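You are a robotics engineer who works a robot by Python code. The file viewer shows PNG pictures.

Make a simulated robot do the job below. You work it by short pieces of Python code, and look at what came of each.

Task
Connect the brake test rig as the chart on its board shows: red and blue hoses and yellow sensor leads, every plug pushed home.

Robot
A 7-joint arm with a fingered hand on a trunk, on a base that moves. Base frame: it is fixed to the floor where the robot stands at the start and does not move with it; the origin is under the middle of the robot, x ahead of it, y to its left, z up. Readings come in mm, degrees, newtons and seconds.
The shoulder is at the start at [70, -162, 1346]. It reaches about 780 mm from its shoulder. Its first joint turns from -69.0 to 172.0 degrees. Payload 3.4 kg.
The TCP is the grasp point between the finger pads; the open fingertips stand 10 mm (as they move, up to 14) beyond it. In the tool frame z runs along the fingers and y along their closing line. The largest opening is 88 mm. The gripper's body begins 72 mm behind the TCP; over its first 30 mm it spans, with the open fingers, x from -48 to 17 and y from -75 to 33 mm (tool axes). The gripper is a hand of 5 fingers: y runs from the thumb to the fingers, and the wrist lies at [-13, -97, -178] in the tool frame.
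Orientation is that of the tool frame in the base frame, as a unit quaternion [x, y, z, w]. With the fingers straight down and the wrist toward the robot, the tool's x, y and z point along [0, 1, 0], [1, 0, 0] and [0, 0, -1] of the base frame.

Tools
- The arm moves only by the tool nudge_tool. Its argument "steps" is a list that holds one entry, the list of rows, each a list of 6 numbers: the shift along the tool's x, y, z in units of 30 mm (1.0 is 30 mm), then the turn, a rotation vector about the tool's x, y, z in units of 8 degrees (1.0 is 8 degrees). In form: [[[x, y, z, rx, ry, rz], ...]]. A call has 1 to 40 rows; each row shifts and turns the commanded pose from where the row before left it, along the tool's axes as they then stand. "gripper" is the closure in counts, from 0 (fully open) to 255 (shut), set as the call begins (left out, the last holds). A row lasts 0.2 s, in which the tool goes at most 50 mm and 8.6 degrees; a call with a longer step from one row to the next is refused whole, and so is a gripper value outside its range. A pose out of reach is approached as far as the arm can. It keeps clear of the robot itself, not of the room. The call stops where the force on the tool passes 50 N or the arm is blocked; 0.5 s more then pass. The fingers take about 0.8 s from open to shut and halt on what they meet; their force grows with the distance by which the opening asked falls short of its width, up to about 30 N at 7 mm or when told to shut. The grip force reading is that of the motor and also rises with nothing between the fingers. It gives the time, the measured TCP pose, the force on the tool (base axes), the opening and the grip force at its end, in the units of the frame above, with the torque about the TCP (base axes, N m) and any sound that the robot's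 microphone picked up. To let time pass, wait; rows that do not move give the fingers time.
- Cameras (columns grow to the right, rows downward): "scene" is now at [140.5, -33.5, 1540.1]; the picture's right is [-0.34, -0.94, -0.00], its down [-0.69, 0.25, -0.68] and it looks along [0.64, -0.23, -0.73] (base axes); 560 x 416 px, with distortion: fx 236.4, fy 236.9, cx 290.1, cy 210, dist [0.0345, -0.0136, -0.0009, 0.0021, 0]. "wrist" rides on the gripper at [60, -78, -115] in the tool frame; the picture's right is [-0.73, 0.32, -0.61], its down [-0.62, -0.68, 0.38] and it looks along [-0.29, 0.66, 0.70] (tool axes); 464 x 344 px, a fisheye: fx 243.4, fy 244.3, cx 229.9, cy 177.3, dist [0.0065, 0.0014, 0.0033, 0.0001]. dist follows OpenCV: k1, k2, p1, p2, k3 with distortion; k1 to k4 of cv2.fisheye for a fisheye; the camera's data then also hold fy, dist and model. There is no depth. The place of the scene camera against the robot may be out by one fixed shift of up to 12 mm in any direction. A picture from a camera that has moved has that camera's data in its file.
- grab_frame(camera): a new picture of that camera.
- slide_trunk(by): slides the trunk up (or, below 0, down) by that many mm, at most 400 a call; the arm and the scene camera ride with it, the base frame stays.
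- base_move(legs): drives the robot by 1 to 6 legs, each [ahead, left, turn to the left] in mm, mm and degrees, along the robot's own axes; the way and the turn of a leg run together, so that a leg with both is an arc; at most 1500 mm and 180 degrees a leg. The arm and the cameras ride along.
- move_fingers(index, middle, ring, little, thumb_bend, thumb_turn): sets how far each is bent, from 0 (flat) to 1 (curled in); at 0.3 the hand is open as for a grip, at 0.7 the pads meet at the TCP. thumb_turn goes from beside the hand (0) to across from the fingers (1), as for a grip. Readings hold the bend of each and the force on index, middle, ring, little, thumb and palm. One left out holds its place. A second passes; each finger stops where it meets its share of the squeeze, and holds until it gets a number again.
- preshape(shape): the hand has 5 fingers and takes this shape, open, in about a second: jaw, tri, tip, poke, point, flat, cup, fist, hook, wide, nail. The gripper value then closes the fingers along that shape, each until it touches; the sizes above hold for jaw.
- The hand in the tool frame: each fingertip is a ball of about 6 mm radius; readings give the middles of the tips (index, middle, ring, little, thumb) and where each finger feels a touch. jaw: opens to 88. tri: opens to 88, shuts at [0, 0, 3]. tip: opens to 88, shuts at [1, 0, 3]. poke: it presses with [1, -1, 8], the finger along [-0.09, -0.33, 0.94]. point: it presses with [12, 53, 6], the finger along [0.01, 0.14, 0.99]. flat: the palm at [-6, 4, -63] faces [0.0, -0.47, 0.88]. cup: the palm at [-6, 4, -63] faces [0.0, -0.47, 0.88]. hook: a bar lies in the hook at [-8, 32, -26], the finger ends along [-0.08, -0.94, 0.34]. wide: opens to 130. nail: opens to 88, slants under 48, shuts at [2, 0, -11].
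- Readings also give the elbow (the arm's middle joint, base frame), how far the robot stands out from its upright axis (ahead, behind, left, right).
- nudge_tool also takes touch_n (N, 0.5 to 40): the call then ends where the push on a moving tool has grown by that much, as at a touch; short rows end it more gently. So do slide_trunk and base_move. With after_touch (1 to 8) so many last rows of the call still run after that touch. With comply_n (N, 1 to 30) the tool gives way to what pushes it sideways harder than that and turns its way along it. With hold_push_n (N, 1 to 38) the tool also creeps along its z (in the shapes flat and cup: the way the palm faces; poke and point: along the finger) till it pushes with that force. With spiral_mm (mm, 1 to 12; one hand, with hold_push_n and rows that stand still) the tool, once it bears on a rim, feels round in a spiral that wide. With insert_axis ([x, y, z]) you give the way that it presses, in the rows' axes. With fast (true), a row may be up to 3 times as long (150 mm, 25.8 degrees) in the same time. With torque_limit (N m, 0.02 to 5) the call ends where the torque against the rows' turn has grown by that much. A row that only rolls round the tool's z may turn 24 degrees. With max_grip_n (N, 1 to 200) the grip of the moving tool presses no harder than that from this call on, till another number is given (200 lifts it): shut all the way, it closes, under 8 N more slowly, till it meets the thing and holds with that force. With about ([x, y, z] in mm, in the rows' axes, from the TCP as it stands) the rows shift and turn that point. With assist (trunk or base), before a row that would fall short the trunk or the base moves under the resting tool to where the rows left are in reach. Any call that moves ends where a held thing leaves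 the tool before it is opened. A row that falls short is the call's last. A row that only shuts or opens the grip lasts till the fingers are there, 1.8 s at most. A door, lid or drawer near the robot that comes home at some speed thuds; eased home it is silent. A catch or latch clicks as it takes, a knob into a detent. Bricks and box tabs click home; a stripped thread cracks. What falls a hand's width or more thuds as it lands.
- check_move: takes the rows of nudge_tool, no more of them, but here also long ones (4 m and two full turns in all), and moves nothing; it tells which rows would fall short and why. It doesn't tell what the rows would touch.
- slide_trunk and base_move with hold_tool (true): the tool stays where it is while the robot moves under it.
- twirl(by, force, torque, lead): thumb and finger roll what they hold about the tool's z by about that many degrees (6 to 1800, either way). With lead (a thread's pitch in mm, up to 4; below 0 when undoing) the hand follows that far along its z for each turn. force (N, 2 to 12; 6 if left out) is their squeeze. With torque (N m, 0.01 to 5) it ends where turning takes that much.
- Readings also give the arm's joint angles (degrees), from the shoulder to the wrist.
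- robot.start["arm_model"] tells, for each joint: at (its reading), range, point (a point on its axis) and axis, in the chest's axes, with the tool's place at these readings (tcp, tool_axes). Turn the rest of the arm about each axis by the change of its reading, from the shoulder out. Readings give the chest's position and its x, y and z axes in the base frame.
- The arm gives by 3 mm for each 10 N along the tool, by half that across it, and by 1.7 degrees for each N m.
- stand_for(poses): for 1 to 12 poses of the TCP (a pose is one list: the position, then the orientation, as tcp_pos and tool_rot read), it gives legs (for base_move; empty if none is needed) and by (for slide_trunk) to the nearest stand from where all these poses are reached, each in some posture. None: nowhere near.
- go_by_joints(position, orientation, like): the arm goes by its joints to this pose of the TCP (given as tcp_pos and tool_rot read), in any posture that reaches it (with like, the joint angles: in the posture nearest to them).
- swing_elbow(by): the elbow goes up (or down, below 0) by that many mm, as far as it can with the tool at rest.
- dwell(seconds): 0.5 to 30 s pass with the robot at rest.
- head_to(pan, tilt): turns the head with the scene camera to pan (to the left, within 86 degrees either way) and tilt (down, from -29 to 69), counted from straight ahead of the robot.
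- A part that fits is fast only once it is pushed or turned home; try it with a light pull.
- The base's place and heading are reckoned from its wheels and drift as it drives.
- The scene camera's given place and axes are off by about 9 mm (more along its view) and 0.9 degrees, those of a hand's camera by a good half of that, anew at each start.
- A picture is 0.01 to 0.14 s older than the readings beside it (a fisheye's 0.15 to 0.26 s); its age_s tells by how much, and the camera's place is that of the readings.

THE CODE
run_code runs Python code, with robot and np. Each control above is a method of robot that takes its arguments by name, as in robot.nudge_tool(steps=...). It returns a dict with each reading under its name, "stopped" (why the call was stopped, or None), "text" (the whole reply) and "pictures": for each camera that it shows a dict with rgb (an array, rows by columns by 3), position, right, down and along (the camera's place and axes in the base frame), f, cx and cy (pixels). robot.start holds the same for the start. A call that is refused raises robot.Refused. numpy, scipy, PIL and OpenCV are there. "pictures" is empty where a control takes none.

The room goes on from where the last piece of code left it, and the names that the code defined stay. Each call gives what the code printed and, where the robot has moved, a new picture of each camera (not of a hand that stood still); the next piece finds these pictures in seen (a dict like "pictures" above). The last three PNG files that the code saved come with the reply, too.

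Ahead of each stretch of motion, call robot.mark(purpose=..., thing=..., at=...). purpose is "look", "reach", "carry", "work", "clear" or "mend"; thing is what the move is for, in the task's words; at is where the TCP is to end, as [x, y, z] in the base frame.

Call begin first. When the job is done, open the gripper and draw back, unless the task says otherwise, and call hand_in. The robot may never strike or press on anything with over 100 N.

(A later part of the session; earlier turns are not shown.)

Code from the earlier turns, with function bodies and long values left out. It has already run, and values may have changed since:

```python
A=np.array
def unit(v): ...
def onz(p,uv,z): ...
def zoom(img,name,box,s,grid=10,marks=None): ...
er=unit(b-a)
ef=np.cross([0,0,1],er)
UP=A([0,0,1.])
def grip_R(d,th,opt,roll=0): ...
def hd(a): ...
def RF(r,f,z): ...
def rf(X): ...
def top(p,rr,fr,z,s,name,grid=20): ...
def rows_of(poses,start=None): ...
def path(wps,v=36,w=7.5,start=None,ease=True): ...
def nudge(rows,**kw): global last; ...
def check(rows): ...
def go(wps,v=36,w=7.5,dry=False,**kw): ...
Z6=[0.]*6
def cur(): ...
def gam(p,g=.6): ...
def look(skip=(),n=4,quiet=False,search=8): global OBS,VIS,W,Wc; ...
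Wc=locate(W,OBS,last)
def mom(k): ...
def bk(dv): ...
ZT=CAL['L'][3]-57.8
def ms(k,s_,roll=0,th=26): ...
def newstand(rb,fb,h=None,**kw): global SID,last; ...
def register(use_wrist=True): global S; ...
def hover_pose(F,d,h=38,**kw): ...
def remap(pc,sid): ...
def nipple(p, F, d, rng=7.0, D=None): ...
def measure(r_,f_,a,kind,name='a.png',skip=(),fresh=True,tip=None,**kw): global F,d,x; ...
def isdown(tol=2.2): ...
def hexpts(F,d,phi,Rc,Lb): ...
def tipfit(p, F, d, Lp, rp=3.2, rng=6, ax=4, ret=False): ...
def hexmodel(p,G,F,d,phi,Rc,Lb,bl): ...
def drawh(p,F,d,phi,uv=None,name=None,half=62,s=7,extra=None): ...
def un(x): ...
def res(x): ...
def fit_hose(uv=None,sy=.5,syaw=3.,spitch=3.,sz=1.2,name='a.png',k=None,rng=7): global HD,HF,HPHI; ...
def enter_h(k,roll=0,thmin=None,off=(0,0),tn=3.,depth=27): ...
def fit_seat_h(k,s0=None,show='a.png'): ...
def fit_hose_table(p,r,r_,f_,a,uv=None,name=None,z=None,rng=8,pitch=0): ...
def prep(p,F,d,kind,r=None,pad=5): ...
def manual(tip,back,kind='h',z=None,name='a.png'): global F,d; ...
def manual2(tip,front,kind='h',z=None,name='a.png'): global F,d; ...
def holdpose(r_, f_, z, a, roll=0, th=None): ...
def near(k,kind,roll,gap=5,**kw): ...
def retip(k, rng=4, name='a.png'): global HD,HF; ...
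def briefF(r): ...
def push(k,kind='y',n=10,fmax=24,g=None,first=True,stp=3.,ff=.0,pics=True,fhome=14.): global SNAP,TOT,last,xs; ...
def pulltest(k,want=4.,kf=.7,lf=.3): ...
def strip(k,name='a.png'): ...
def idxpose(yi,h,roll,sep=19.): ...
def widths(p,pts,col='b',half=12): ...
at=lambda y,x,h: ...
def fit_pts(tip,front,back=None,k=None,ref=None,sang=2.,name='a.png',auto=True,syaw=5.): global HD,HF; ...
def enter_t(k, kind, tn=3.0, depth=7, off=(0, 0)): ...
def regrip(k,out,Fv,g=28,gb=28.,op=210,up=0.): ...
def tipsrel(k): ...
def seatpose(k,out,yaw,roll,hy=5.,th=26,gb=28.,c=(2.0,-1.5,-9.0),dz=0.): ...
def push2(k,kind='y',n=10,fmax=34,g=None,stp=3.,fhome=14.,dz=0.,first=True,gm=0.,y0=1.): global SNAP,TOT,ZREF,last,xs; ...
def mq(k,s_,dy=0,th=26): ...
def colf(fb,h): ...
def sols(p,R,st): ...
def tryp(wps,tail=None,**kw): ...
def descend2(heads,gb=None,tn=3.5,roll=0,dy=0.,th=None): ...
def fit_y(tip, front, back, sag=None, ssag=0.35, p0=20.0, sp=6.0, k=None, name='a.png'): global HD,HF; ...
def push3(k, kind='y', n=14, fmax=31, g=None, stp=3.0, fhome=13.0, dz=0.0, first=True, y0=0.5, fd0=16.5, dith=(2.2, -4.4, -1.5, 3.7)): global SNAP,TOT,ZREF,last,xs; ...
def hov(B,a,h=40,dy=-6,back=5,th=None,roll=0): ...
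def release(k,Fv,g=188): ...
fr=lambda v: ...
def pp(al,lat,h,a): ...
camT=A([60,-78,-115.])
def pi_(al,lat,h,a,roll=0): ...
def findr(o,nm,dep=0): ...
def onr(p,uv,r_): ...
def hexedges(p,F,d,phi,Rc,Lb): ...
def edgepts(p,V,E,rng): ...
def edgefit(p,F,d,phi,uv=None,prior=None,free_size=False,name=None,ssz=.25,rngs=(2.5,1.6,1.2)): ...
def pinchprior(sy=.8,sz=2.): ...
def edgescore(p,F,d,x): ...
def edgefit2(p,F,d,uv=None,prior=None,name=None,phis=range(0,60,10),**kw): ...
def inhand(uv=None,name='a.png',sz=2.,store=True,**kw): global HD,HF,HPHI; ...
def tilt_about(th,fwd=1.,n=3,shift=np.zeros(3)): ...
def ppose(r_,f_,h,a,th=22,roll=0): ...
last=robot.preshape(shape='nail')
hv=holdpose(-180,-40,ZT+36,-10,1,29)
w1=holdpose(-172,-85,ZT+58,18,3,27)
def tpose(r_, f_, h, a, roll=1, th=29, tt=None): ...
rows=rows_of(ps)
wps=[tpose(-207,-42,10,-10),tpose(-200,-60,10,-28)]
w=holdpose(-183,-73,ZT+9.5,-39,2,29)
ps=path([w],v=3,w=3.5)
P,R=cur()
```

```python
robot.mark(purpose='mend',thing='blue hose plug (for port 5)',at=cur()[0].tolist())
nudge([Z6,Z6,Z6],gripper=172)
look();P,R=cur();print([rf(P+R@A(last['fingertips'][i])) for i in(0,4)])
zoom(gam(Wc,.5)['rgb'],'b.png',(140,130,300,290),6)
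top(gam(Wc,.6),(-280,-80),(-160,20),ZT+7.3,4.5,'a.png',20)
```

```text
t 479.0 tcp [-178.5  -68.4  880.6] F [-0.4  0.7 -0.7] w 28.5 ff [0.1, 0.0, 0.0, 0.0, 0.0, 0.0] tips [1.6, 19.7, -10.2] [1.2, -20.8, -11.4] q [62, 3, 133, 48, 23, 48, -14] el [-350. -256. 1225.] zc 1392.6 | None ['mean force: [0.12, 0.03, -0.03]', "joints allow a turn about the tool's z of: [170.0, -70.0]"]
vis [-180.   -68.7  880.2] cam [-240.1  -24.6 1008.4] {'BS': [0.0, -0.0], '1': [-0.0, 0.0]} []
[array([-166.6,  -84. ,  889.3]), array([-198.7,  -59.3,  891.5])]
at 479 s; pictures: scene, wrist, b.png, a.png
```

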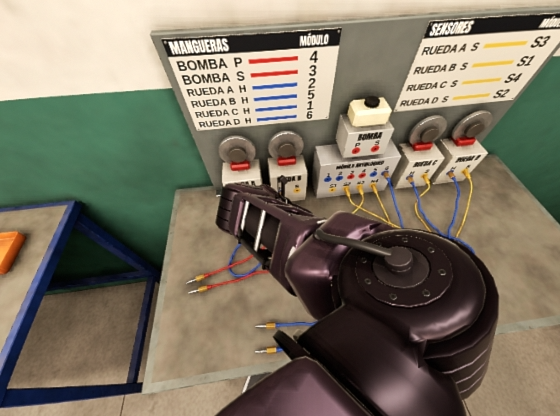

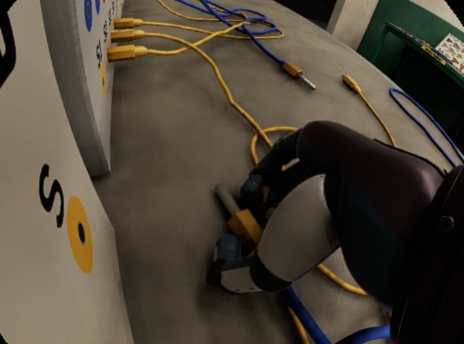

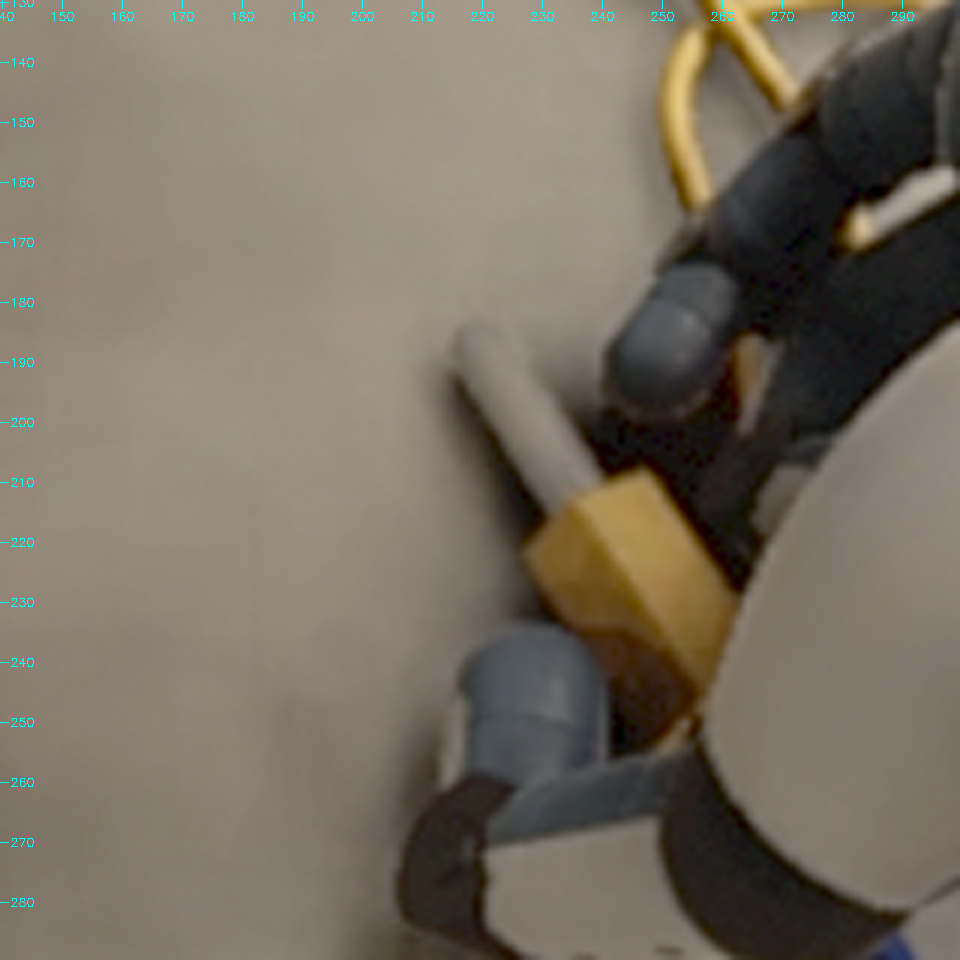

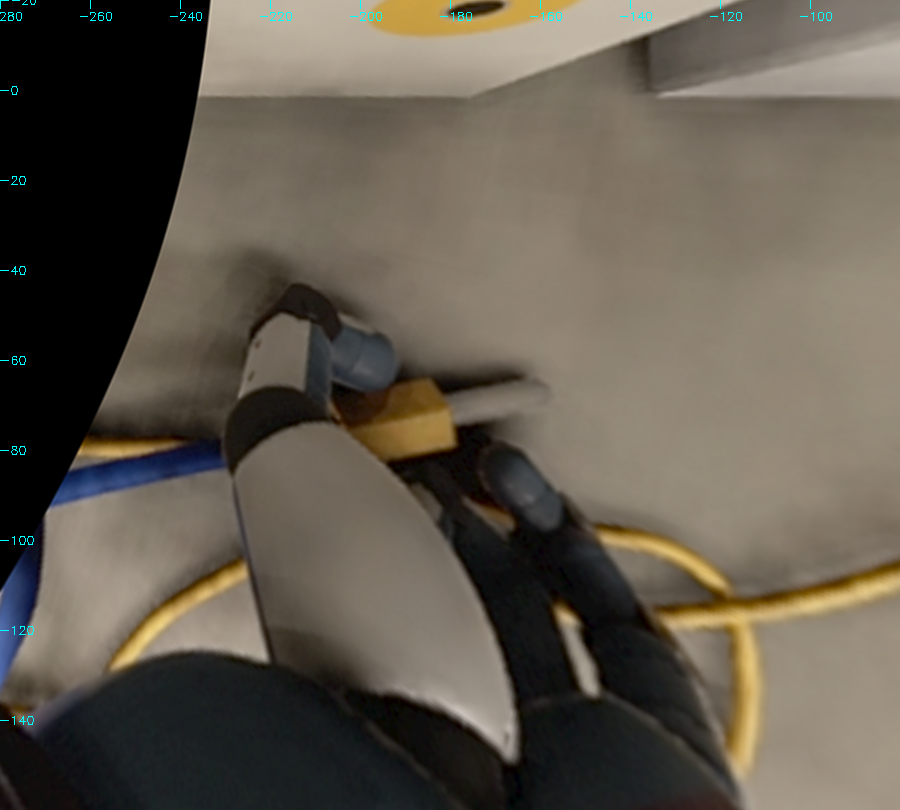

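```python
T=onz(Wc,A([220.,188]),ZT+3.4);F=onz(Wc,A([237.5,217.5]),ZT+7.7);d3=unit(T-F);d=unit(d3*[1,1,0]);s_=np.cross(d,UP);B=F-d3*29
print(rf(F),np.linalg.norm(T-F),np.degrees(np.arctan2(-(d@er),d@ef)),rf(B))
b=rf(B)
wps=[holdpose(b[0]+18,b[1]+4,ZT+11.5,-50,5,29),holdpose(b[0]+7,b[1]+.5,ZT+12,-59,8,29),holdpose(b[0],b[1]-.5,ZT+11.8,-62,8.5,29)]
print([rf(w[0]+w[1]@camT) for w in wps])
robot.mark(purpose='reach',thing='blue hose plug (for port 5)',at=wps[-1][0].tolist())
ps=path(wps,v=5,w=3.2);rows=rows_of(ps);t=check(rows);print(t[:200])
if t.startswith('every'):
    nudge(rows,touch_n=6,gripper=186)
    look();P,R=cur();print([fr(P+R@A(last['fingertips'][i])) for i in(0,4)])
    zoom(gam(Wc,.5)['rgb'],'b.png',(140,130,300,290),6)
```

```text
[-183.7  -70.8  888.5] 25.25152505299882 -85.4014973296987 [-212.2  -73.1  893.4]
[array([-236.8,  -17.3, 1017.9]), array([-235.7,  -20.5, 1021.7]), array([-239.4,  -21. , 1022.1])]
every row is in reach
fingertips at the last pose, as now bent (base frame): [[874.0, -59.0, 888.0], [891.0, -36.0, 913.0], [892.0, -19.0, 913.0], [892.0, -9.0, 913.0], [914.0, -54.0, 895.0]]
t 481.5 tcp [-210.2  -70.7  882.8] F [-0.8 -0.2 -0.2] w 24.0 ff [0.0, 0.0, 0.0, 0.1, 0.0, 0.0] tips [2.0, 18.0, -10.7] [1.4, -18.6, -11.5] q [58, 9, 132, 27, 35, 68, 4] el [-308. -248. 1221.] zc 1392.2 | None ["joints allow a turn about the tool's z of: [140.0, -100.0]"]
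vis [-209.4  -72.   882.8] cam [-240.1  -21.2 1018.6] {'BS': [-0.0, 0.0]} []
[array([ 7.3, 18.2,  9.6]), array([ -7.7, -14.6,  15.4])]
at 481 s; pictures: scene, wrist, b.png
```

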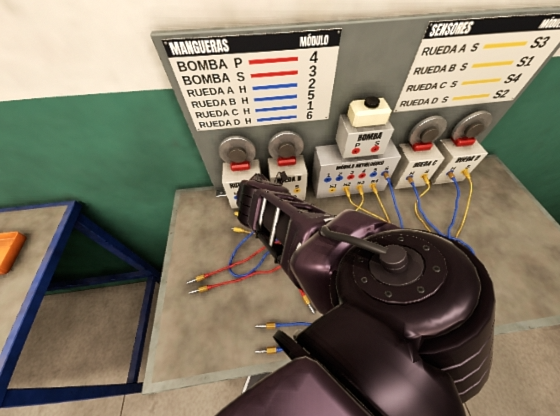

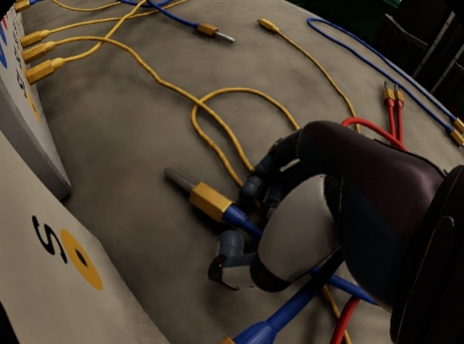

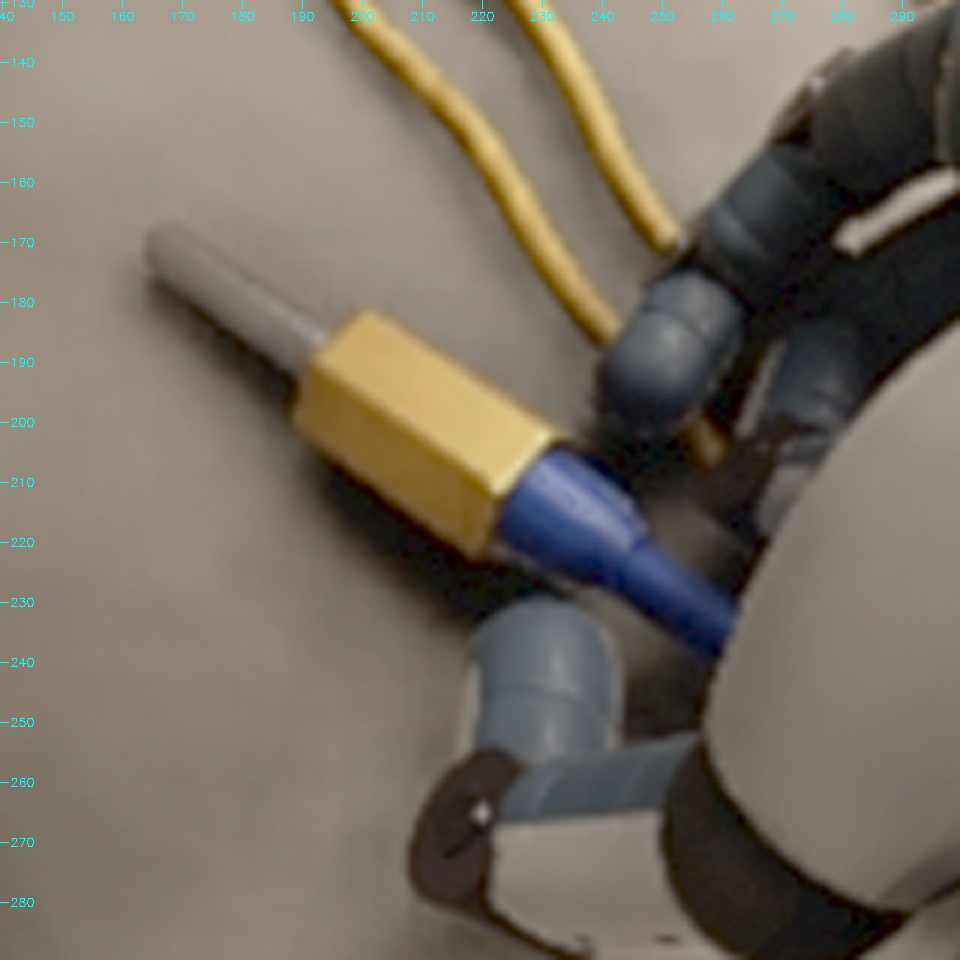

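```python
T=onz(Wc,A([168.5,171.5]),ZT+3.4);F_=onz(Wc,A([196.,193]),ZT+7.7)
o=edgefit2(Wc,F_,unit(T-F_),A([168.5,171.5]),prior=lambda F,d:[(F[2]-ZT-7.3)/.4],name='a.png');F,d3=o[:2];d=unit(d3*[1,1,0]);s_=np.cross(d,UP);B=F-d3*28.5
print(rf(F),'pitch %.1f heading %.1f'%(np.degrees(np.arcsin(d3[2])),np.degrees(np.arctan2(-(d@er),d@ef))),o[2][5:],o[3][:5],'B h',B[2]-ZT)
P,R=cur();print([fr(P+R@A(last['fingertips'][i])) for i in(0,4)],fr(P+R@A([2.7,-2.3,-11.4])))
```

```text
[-185.3  -66.2  888.3] pitch -10.3 heading -80.5 [57.6  7.9 23.5 27. ] [0.3 0.2 0.4 0.5 0.7] B h 12.626081535208186
[array([ 6. , 21.1,  9.6]), array([ -6.1, -13. ,  15.4])] [ 0.1  2.  13.5]
at 481 s; pictures: a.png
```

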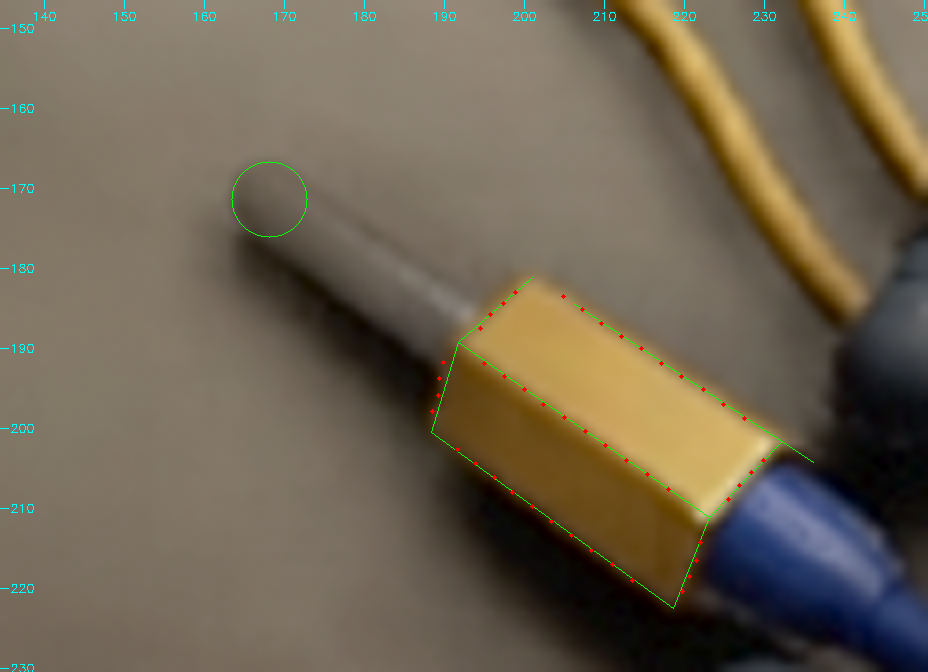

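```python
nudge([Z6,Z6,bk(-UP*1.2-d*.4),bk(-UP*1.2-d*.4),bk(-UP*.8),Z6],gripper=206)
look();P,R=cur();print([fr(P+R@A(last['fingertips'][i])) for i in(0,4)],fr(P+R@A([2.7,-2.3,-11.4])))
zoom(gam(Wc,.5)['rgb'],'b.png',(140,130,300,290),6)
```

```text
t 483.2 tcp [-209.4  -72.6  879.3] F [0.7 0.1 2. ] w 17.5 ff [0.1, 0.1, 0.0, 0.0, 0.0, 0.0] tips [1.5, 15.0, -9.8] [1.5, -14.8, -11.1] q [57, 10, 131, 24, 35, 70, 5] el [-304. -252. 1215.] zc 1392.5 | None ["joints allow a turn about the tool's z of: [140.0, -100.0]"]
vis [-209.8  -72.2  879.9] cam [-240.6  -21.3 1015.6] {'BS': [-0.0, -0.0]} []
[array([ 4.7, 18.3,  6.1]), array([-5.1, -9.3, 11.5])] [-0.3  2.2 10.6]
at 483 s; pictures: scene, wrist, b.png
```

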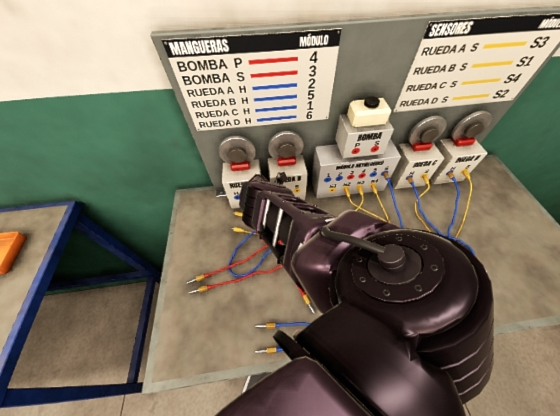

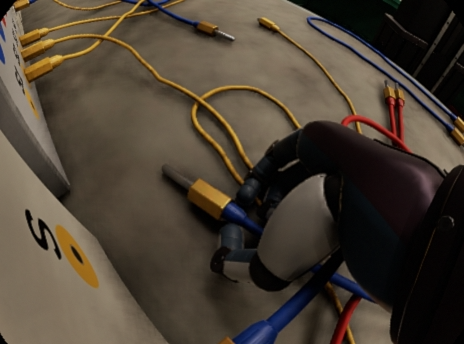

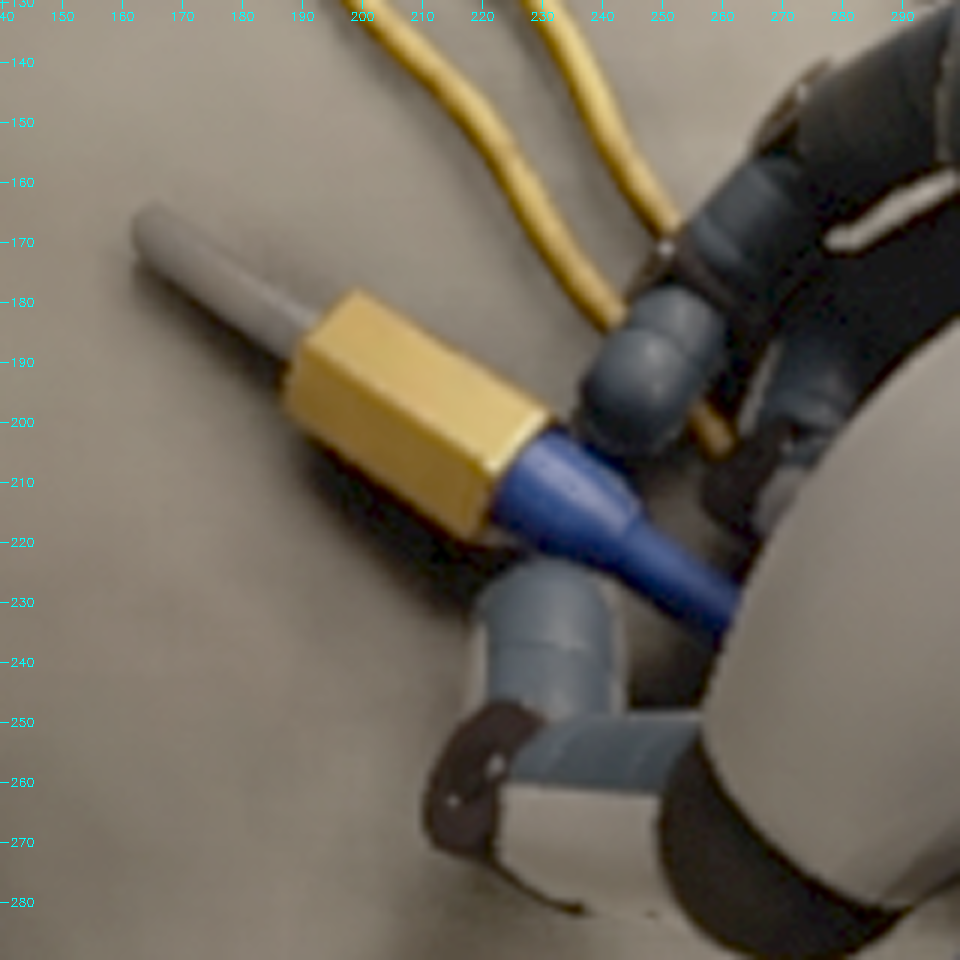

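```python
nudge([Z6]*5,gripper=255,max_grip_n=16)
look();P,R=cur();print([fr(P+R@A(last['fingertips'][i])) for i in(0,4)])
zoom(gam(Wc,.5)['rgb'],'b.png',(135,140,285,260),7)
```

```text
t 485.1 tcp [-209.5  -72.2  878.8] F [-0.   0.9  0.7] w 0.0 ff [0.0, 0.0, 0.1, 0.1, 0.0, 0.0] tips [2.5, 2.8, -9.7] [0.8, -5.5, -9.9] q [57, 10, 131, 24, 35, 70, 5] el [-304. -252. 1215.] zc 1392.4 | stopped in row 5: the held thing left the tool; the commanded pose is now the measured one ['mean force: [-0.36, -0.08, 1.09]', "joints allow a turn about the tool's z of: [140.0, -100.0]", 'stopped in row 5: the held thing left the tool; the commanded pose is now the measured one']
vis [-209.6  -71.8  879.6] cam [-240.3  -21.  1015.4] {'BS': [-0.0, 0.0]} []
[array([2.1, 6.2, 8. ]), array([-2. , -1.2,  8.5])]
at 485 s; pictures: scene, wrist, b.png
```

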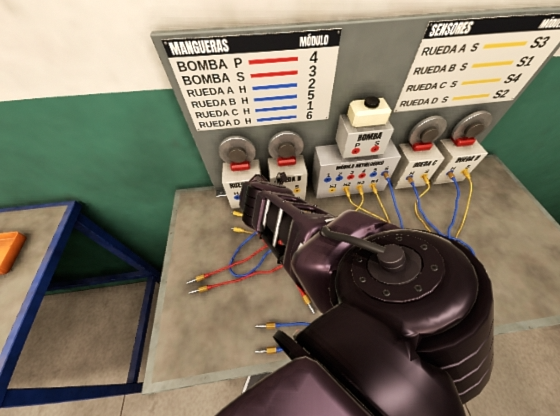

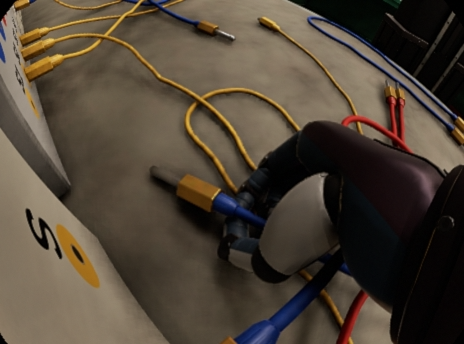

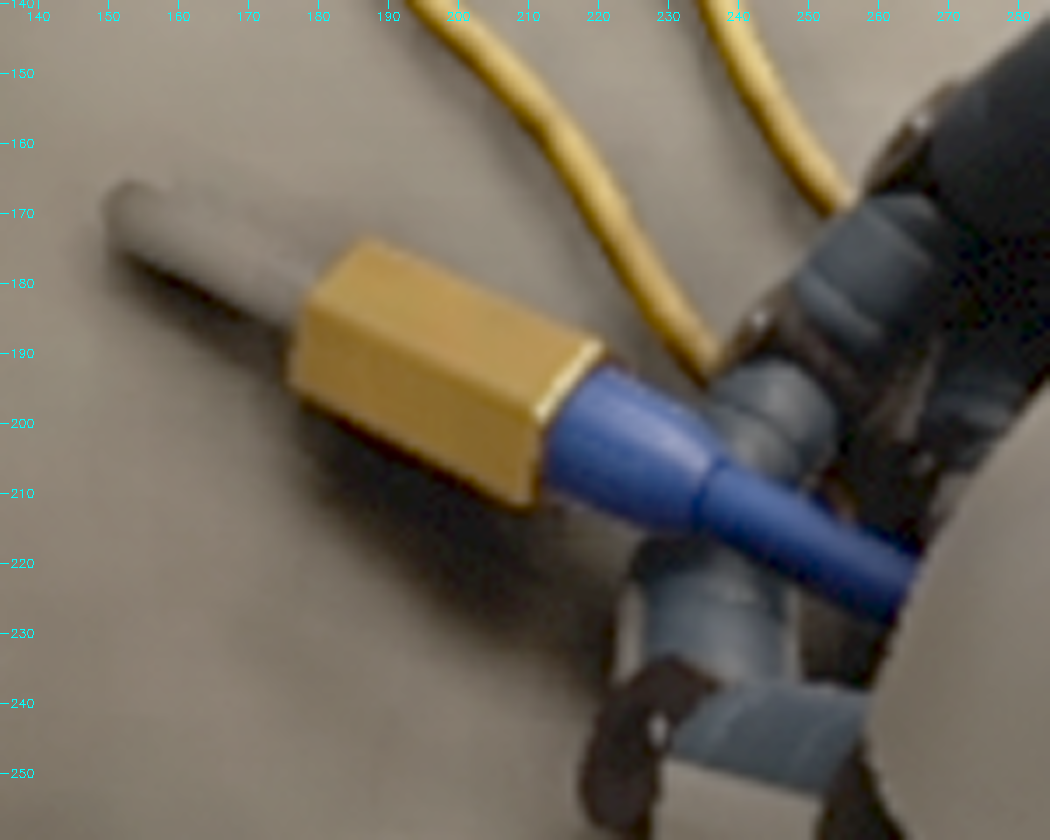

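```python
robot.mark(purpose='mend',thing='blue hose plug (for port 5)',at=(cur()[0]+UP*2+d*4).tolist())
nudge([Z6,Z6,bk(UP*.8+d*2+s_*.5),bk(UP*.7+d*2+s_*.5),Z6],gripper=204)
look(n=6);zoom(gam(Wc,.5)['rgb'],'b.png',(135,140,285,260),7)
```

```text
t 487.0 tcp [-206.   -72.6  881.3] F [0.  0.4 0.4] w 17.0 ff [0.0, 0.0, 0.0, 0.1, 0.2, 0.0] tips [2.1, 14.0, -9.8] [1.8, -15.3, -10.7] q [58, 9, 132, 28, 35, 68, 3] el [-310. -250. 1219.] zc 1392.4 | None ["joints allow a turn about the tool's z of: [140.0, -100.0]"]
vis [-205.4  -72.7  881. ] cam [-236.2  -21.8 1016.7] {'BS': [-0.0, 0.0]} []
at 487 s; pictures: scene, wrist, b.png
```

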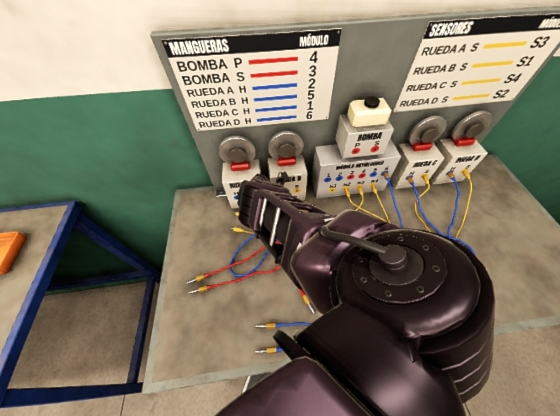

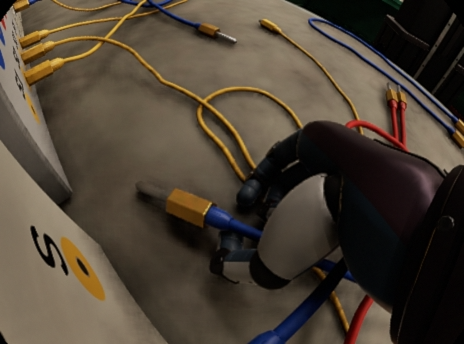

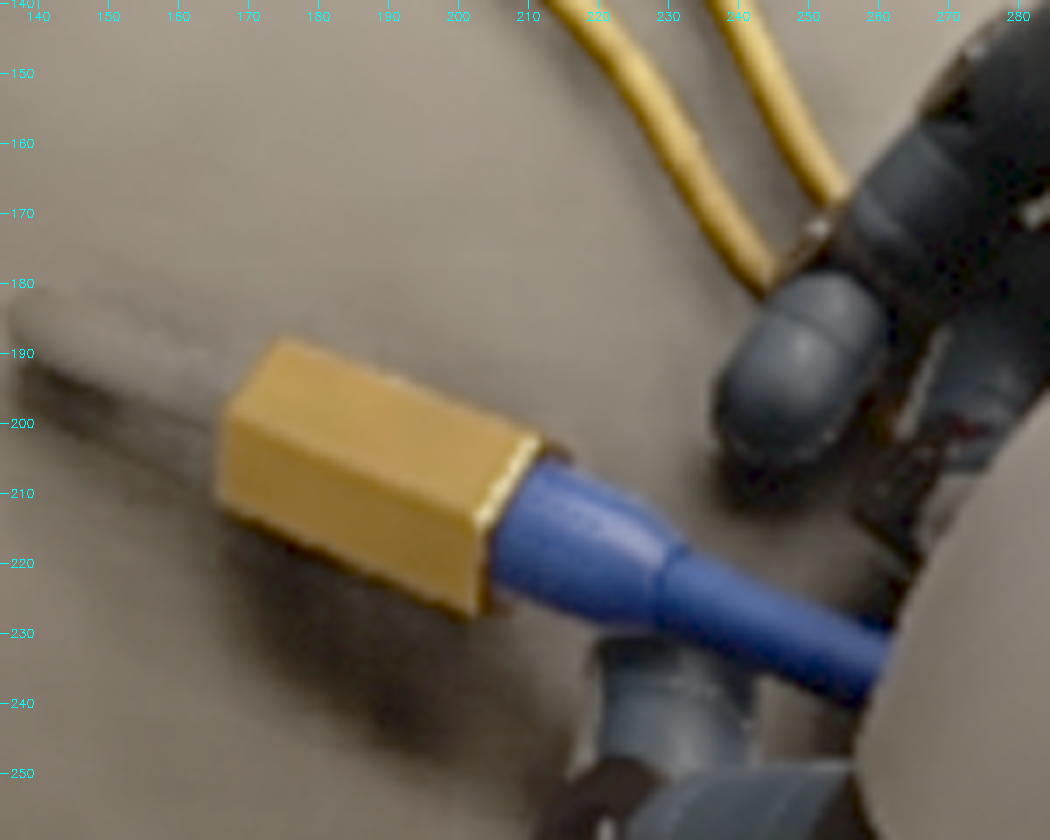

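```python
P,R=cur();ti=A(last['fingertips'][0]);I0=P+R@ti
def ipose(pt,a,roll,th=29,t=None):
    Rg=grip_R(hd(a),th,'A',roll);return pt-Rg@(ti if t is None else A(t)),Rg
w=ipose(I0+UP*2-s_*5+d*4,-62,28);print(rf(w[0]+w[1]@camT),fr(w[0]+w[1]@A([1.5,-19,-11])))
ps=path([w],v=4,w=5);rows=rows_of(ps)+[Z6];t=check(rows);print(t[:100])
if t.startswith('every'):
    nudge(rows,gripper=180)
    look(n=6);zoom(gam(Wc,.5)['rgb'],'b.png',(125,140,285,280),6)
```

```text
[-209.7  -60.2 1039.6] [  3.  -13.5  25.8]
every row is in reach
fingertips at the last pose, as now bent (base frame): [[882.0, -67.0, 890.0],
t 488.7 tcp [-203.7  -66.8  890.7] F [-1.  -1.8  5.8] w 27.3 ff [0.0, 0.0, 0.0, 0.0, 0.1, 0.0] tips [1.1, 20.0, -10.7] [1.0, -19.5, -11.8] q [70, 0, 136, 65, 50, 33, -12] el [-374. -253. 1269.] zc 1392.3 | None ["joints allow a turn about the tool's z of: [120.0, -80.0]"]
vis [-203.5  -67.7  890.2] cam [-212.6  -59.4 1037.9] {'BS': [0.0, -0.0], 'S1': [-0.1, 0.0]} []
at 489 s; pictures: scene, wrist, b.png
```

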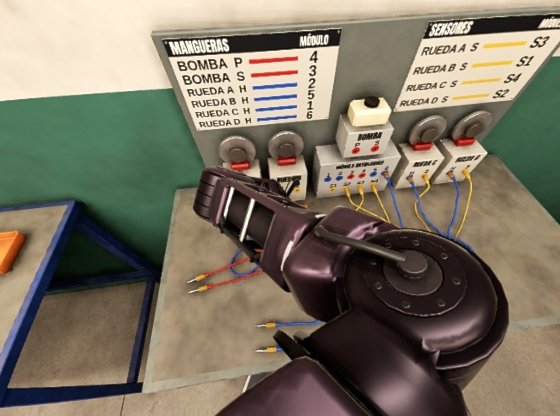

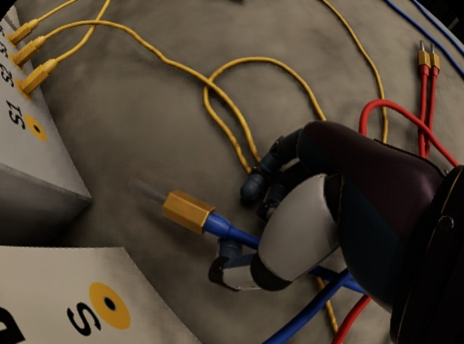

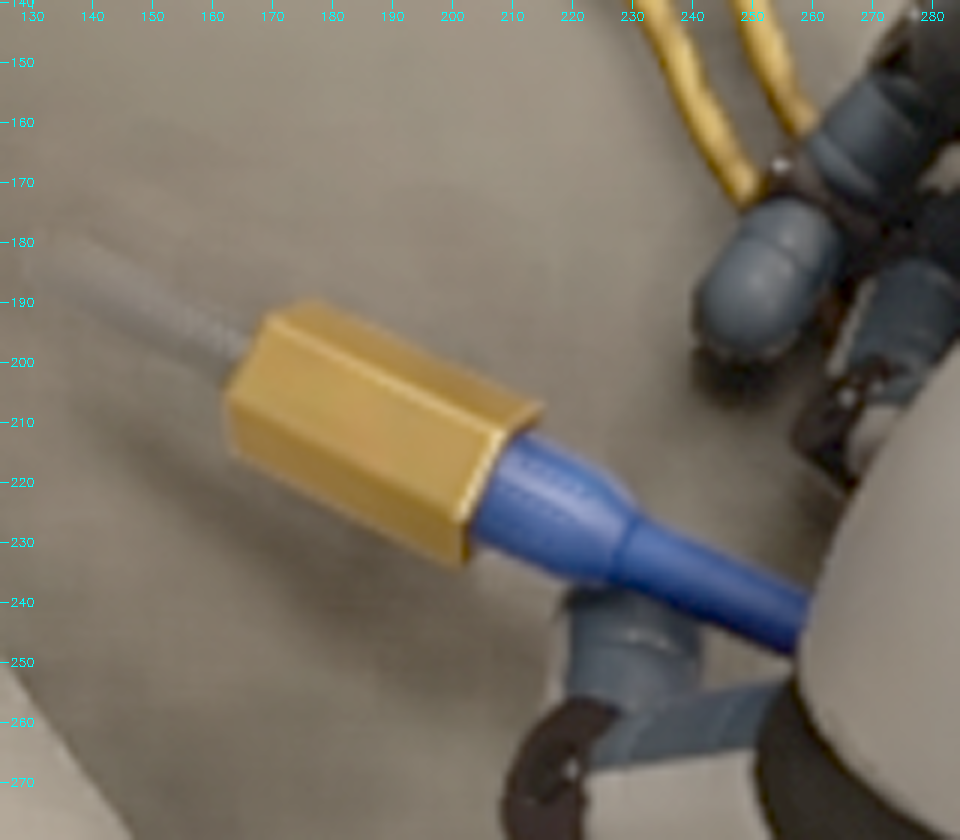

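```python
nudge([bk(UP*6),bk(UP*6-s_*1),bk(UP*3-s_*1),Z6,Z6],gripper=90)
look(n=4);P,R=cur();print([fr(P+R@A(last['fingertips'][i])) for i in(0,4)]);zoom(gam(Wc,.5)['rgb'],'b.png',(105,130,285,310),5)
```

```text
t 490.3 tcp [-202.6  -63.5  901.7] F [0.  0.2 0.3] w 58.1 ff [0.1, 0.0, 0.0, 0.0, 0.0, 0.1] tips [-0.2, 37.8, -5.1] [0.0, -34.7, -6.3] q [72, 0, 136, 68, 50, 32, -14] el [-373. -253. 1279.] zc 1392.7 | None ['mean force: [0.48, 0.34, 1.34]', "joints allow a turn about the tool's z of: [120.0, -70.0]"]
vis [-203.2  -64.6  902.7] cam [-212.2  -57.  1050.5] {'BS': [-0.0, -0.0], 'S1': [-0.0, 0.0]} []
[array([19.2, 29.9,  8.1]), array([ -1.2, -30.3,  43. ])]
at 490 s; pictures: scene, wrist, b.png
```

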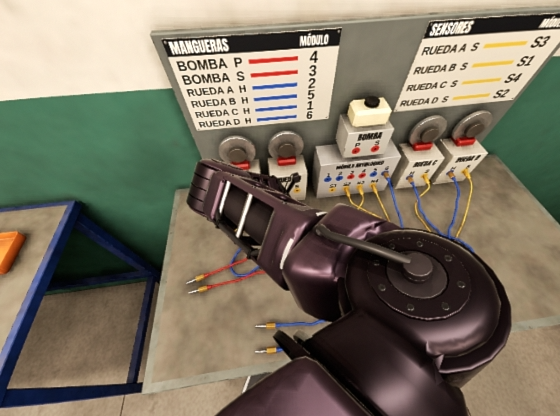

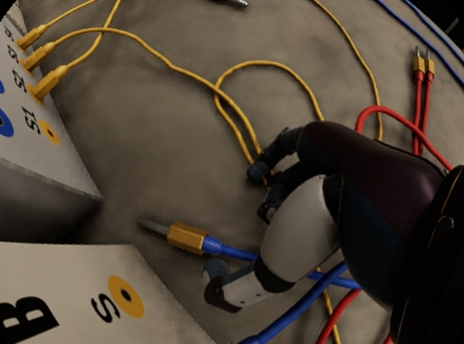

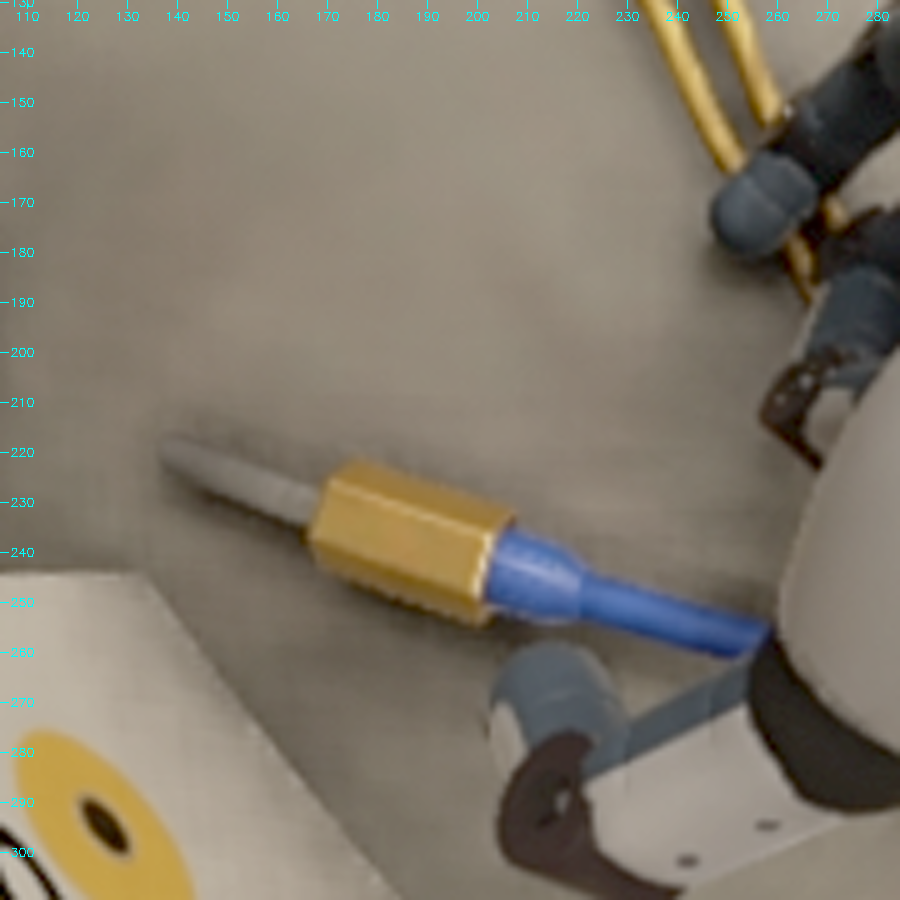

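```python
def benchfit(tip,front,name='a.png'):
    global F,d,d3,s_,B
    T=onz(Wc,A(tip,float),ZT+4);F_=onz(Wc,A(front,float),ZT+7.6)
    o=edgefit2(Wc,F_,unit(T-F_),A(tip,float),prior=lambda F,d:[(F[2]-ZT-7.3)/.4],name=name);F,d3=o[:2];d=unit(d3*[1,1,0]);s_=np.cross(d,UP);B=F-d3*28.5
    print('F',rf(F),'pitch %.1f heading %.1f'%(np.degrees(np.arcsin(d3[2])),np.degrees(np.arctan2(-(d@er),d@ef))),o[2][5:],o[3][:5],'B',rf(B),'h %.1f'%(B[2]-ZT))
benchfit((140.5,220.5),(171,232.5))
top(gam(Wc,.6),(-320,-80),(-160,20),ZT+7.3,4.5,'b.png',20)
```

```text
F [-184.5  -30.1  888.3] pitch -9.0 heading -56.9 [-2.3  7.9 23.5 27. ] [0.2 0.1 0.4 0.3 1.2] B [-208.1  -45.5  892.7] h 11.9
at 490 s; pictures: a.png, b.png
```

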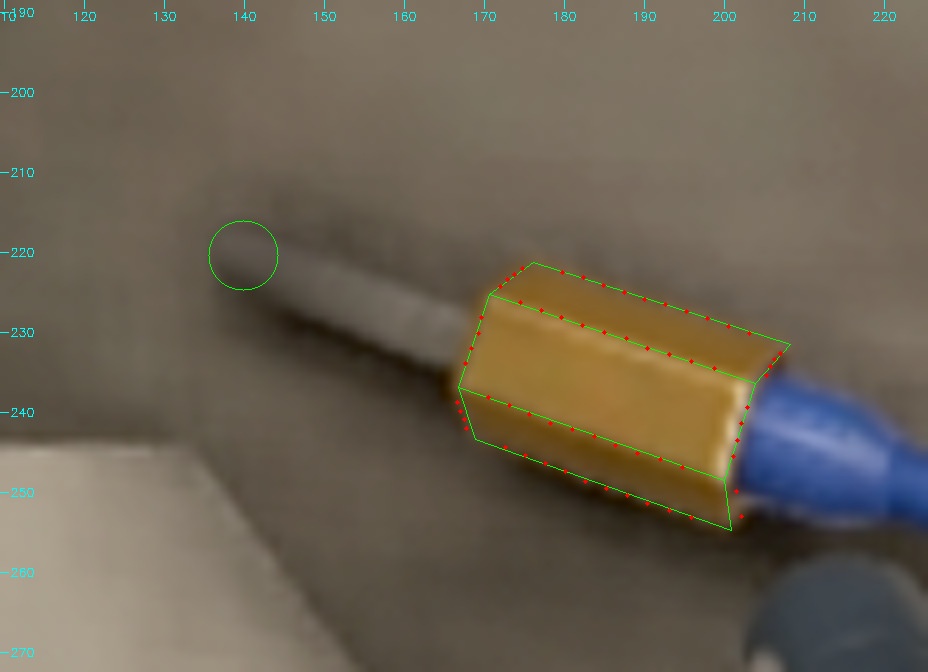

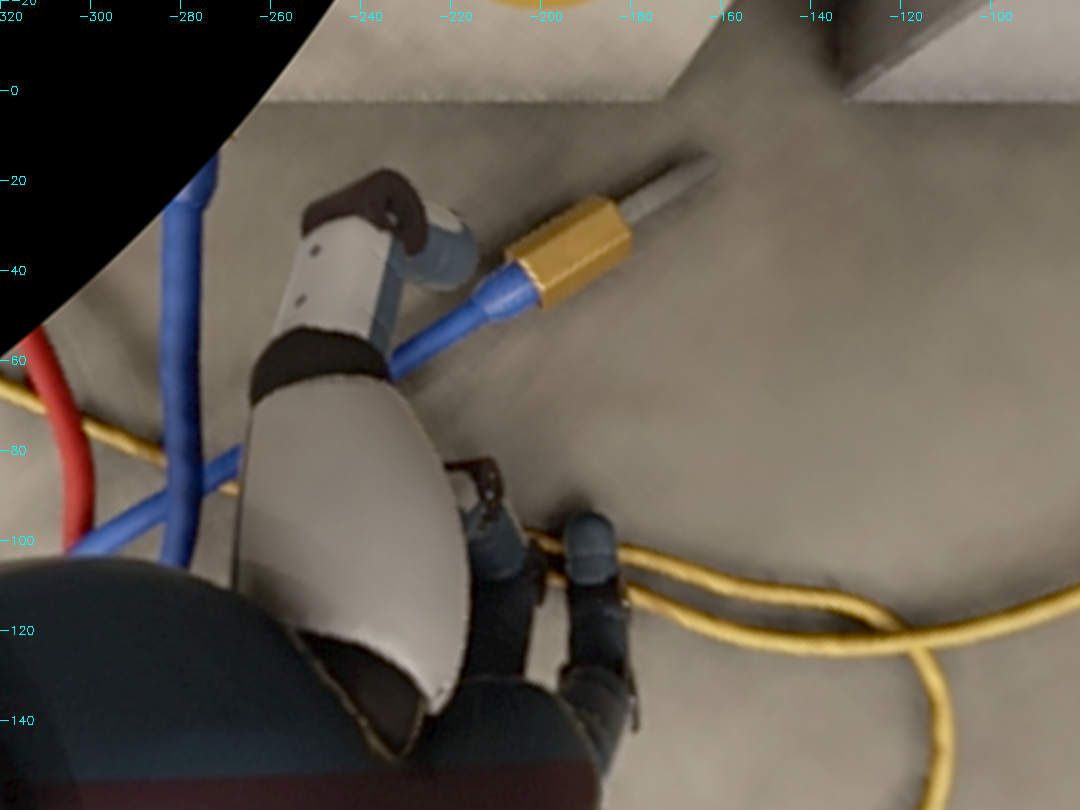

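```python
PCc=A([2.7,-2.3,-11.2])
def bpose(h=0,a=-50,roll=16,th=29,back=0.,lat=0.):
    Rg=grip_R(hd(a),th,'A',roll);return B-d*back+s_*lat+UP*h-Rg@PCc,Rg
wps=[bpose(20,-53,21,lat=6),bpose(12,-50,17),bpose(4,-50,16.5,back=.8),bpose(1.2,-50,16.5,back=.8)];print([rf(w[0]+w[1]@camT) for w in wps])
robot.mark(purpose='mend',thing='blue hose plug (for port 5)',at=wps[-1][0].tolist())
go(wps[:2],v=8,w=4,gripper=205)
look();P,R=cur();print([fr(P+R@A(last['fingertips'][i])) for i in(0,4)],fr(P+R@PCc))
ps=path(wps[2:],v=3,w=3);nudge(rows_of(ps),touch_n=4)
look(n=6);P,R=cur();print([fr(P+R@A(last['fingertips'][i])) for i in(0,4)],fr(P+R@PCc))
zoom(gam(Wc,.5)['rgb'],'b.png',(135,140,285,260),7)
```

```text
[array([-221.9,  -28.2, 1050.6]), array([-232.5,  -16.8, 1040.3]), array([-233.9,  -16.3, 1031.9]), array([-233.9,  -16.3, 1029.1])]
t 492.0 tcp [-207.6  -42.2  894.5] F [0.4 0.1 0.3] w 16.9 ff [0.1, 0.0, 0.0, 0.0, 0.0, 0.0] tips [1.9, 14.4, -10.7] [1.8, -15.0, -11.3] q [66, 2, 130, 52, 41, 44, -15] el [-359. -253. 1249.] zc 1392.7 | None ["joints allow a turn about the tool's z of: [150.0, -80.0]"]
vis [-207.4  -41.6  894.6] cam [-234.7  -15.6 1037.9] {'1': [0.0, -0.0]} []
[array([ 1.3, 14.2, 19.3]), array([ -2.6, -13.4,  28.5])] [-0.2 -1.4 25. ]
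t 493.7 tcp [-206.9  -42.5  881.6] F [0.4 0.7 1.4] w 17.9 ff [1.5, 0.0, 0.0, 0.0, 0.0, 0.1] tips [2.2, 15.3, -10.6] [2.0, -15.5, -11.8] q [63, 3, 129, 47, 41, 46, -12] el [-343. -255. 1236.] zc 1392.7 | None ['touch: [[-2.7, 30.0, -14.7], -, -, -, -]', "joints allow a turn about the tool's z of: [150.0, -90.0]"]
vis [-206.2  -42.6  882.6] cam [-235.   -14.9 1025.3] {'1': [0.0, 0.0]} []
[array([ 2.2, 16.5,  7.3]), array([ -2.2, -12.5,  17. ])] [ 0.2 -0.1 13.1]
at 494 s; pictures: scene, wrist, b.png
```

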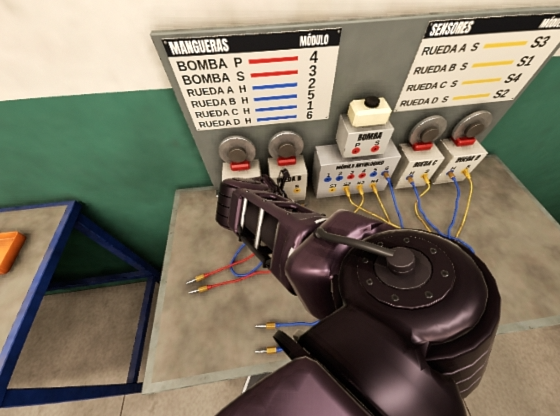

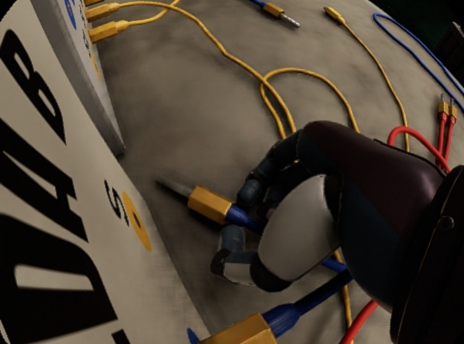

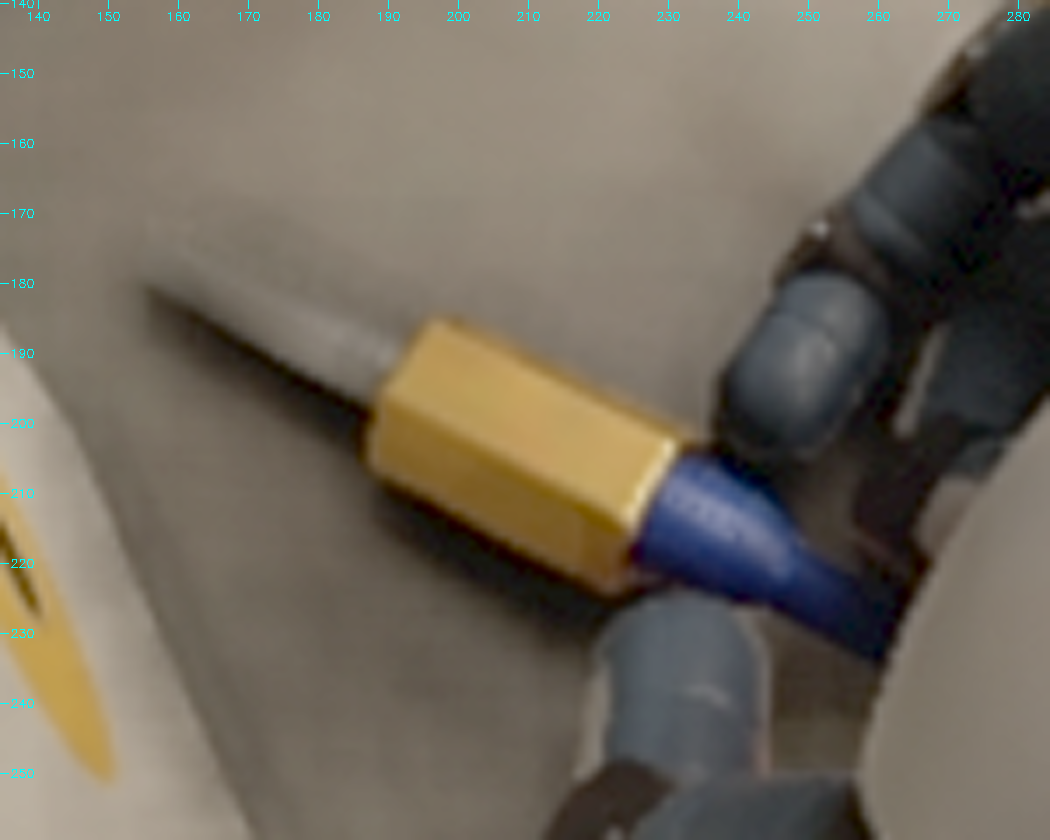

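```python
nudge([Z6]*5,gripper=255,max_grip_n=16)
look();P,R=cur();print([fr(P+R@A(last['fingertips'][i])) for i in(0,4)])
zoom(gam(Wc,.5)['rgb'],'b.png',(135,140,285,260),7)
```

```text
t 495.4 tcp [-206.9  -42.5  881.4] F [-0.5  0.2  0.6] w 4.7 ff [5.6, 0.0, 0.0, 0.1, 5.7, 0.0] tips [3.1, 6.8, -10.4] [2.3, -10.7, -11.7] q [63, 3, 129, 47, 41, 46, -12] el [-343. -255. 1236.] zc 1392.7 | None ['mean force: [0.07, -0.07, 0.04]', 'touch: [[3.1, 3.4, -8.5], -, -, -, [1.1, -6.9, -10.9]]', "joints allow a turn about the tool's z of: [150.0, -90.0]"]
vis [-206.4  -43.   882. ] cam [-234.9  -15.2 1024.8] {'1': [-0.0, 0.0]} []
[array([1.7, 8.6, 9.4]), array([-1.7, -7.7, 15.1])]
at 495 s; pictures: scene, wrist, b.png
```

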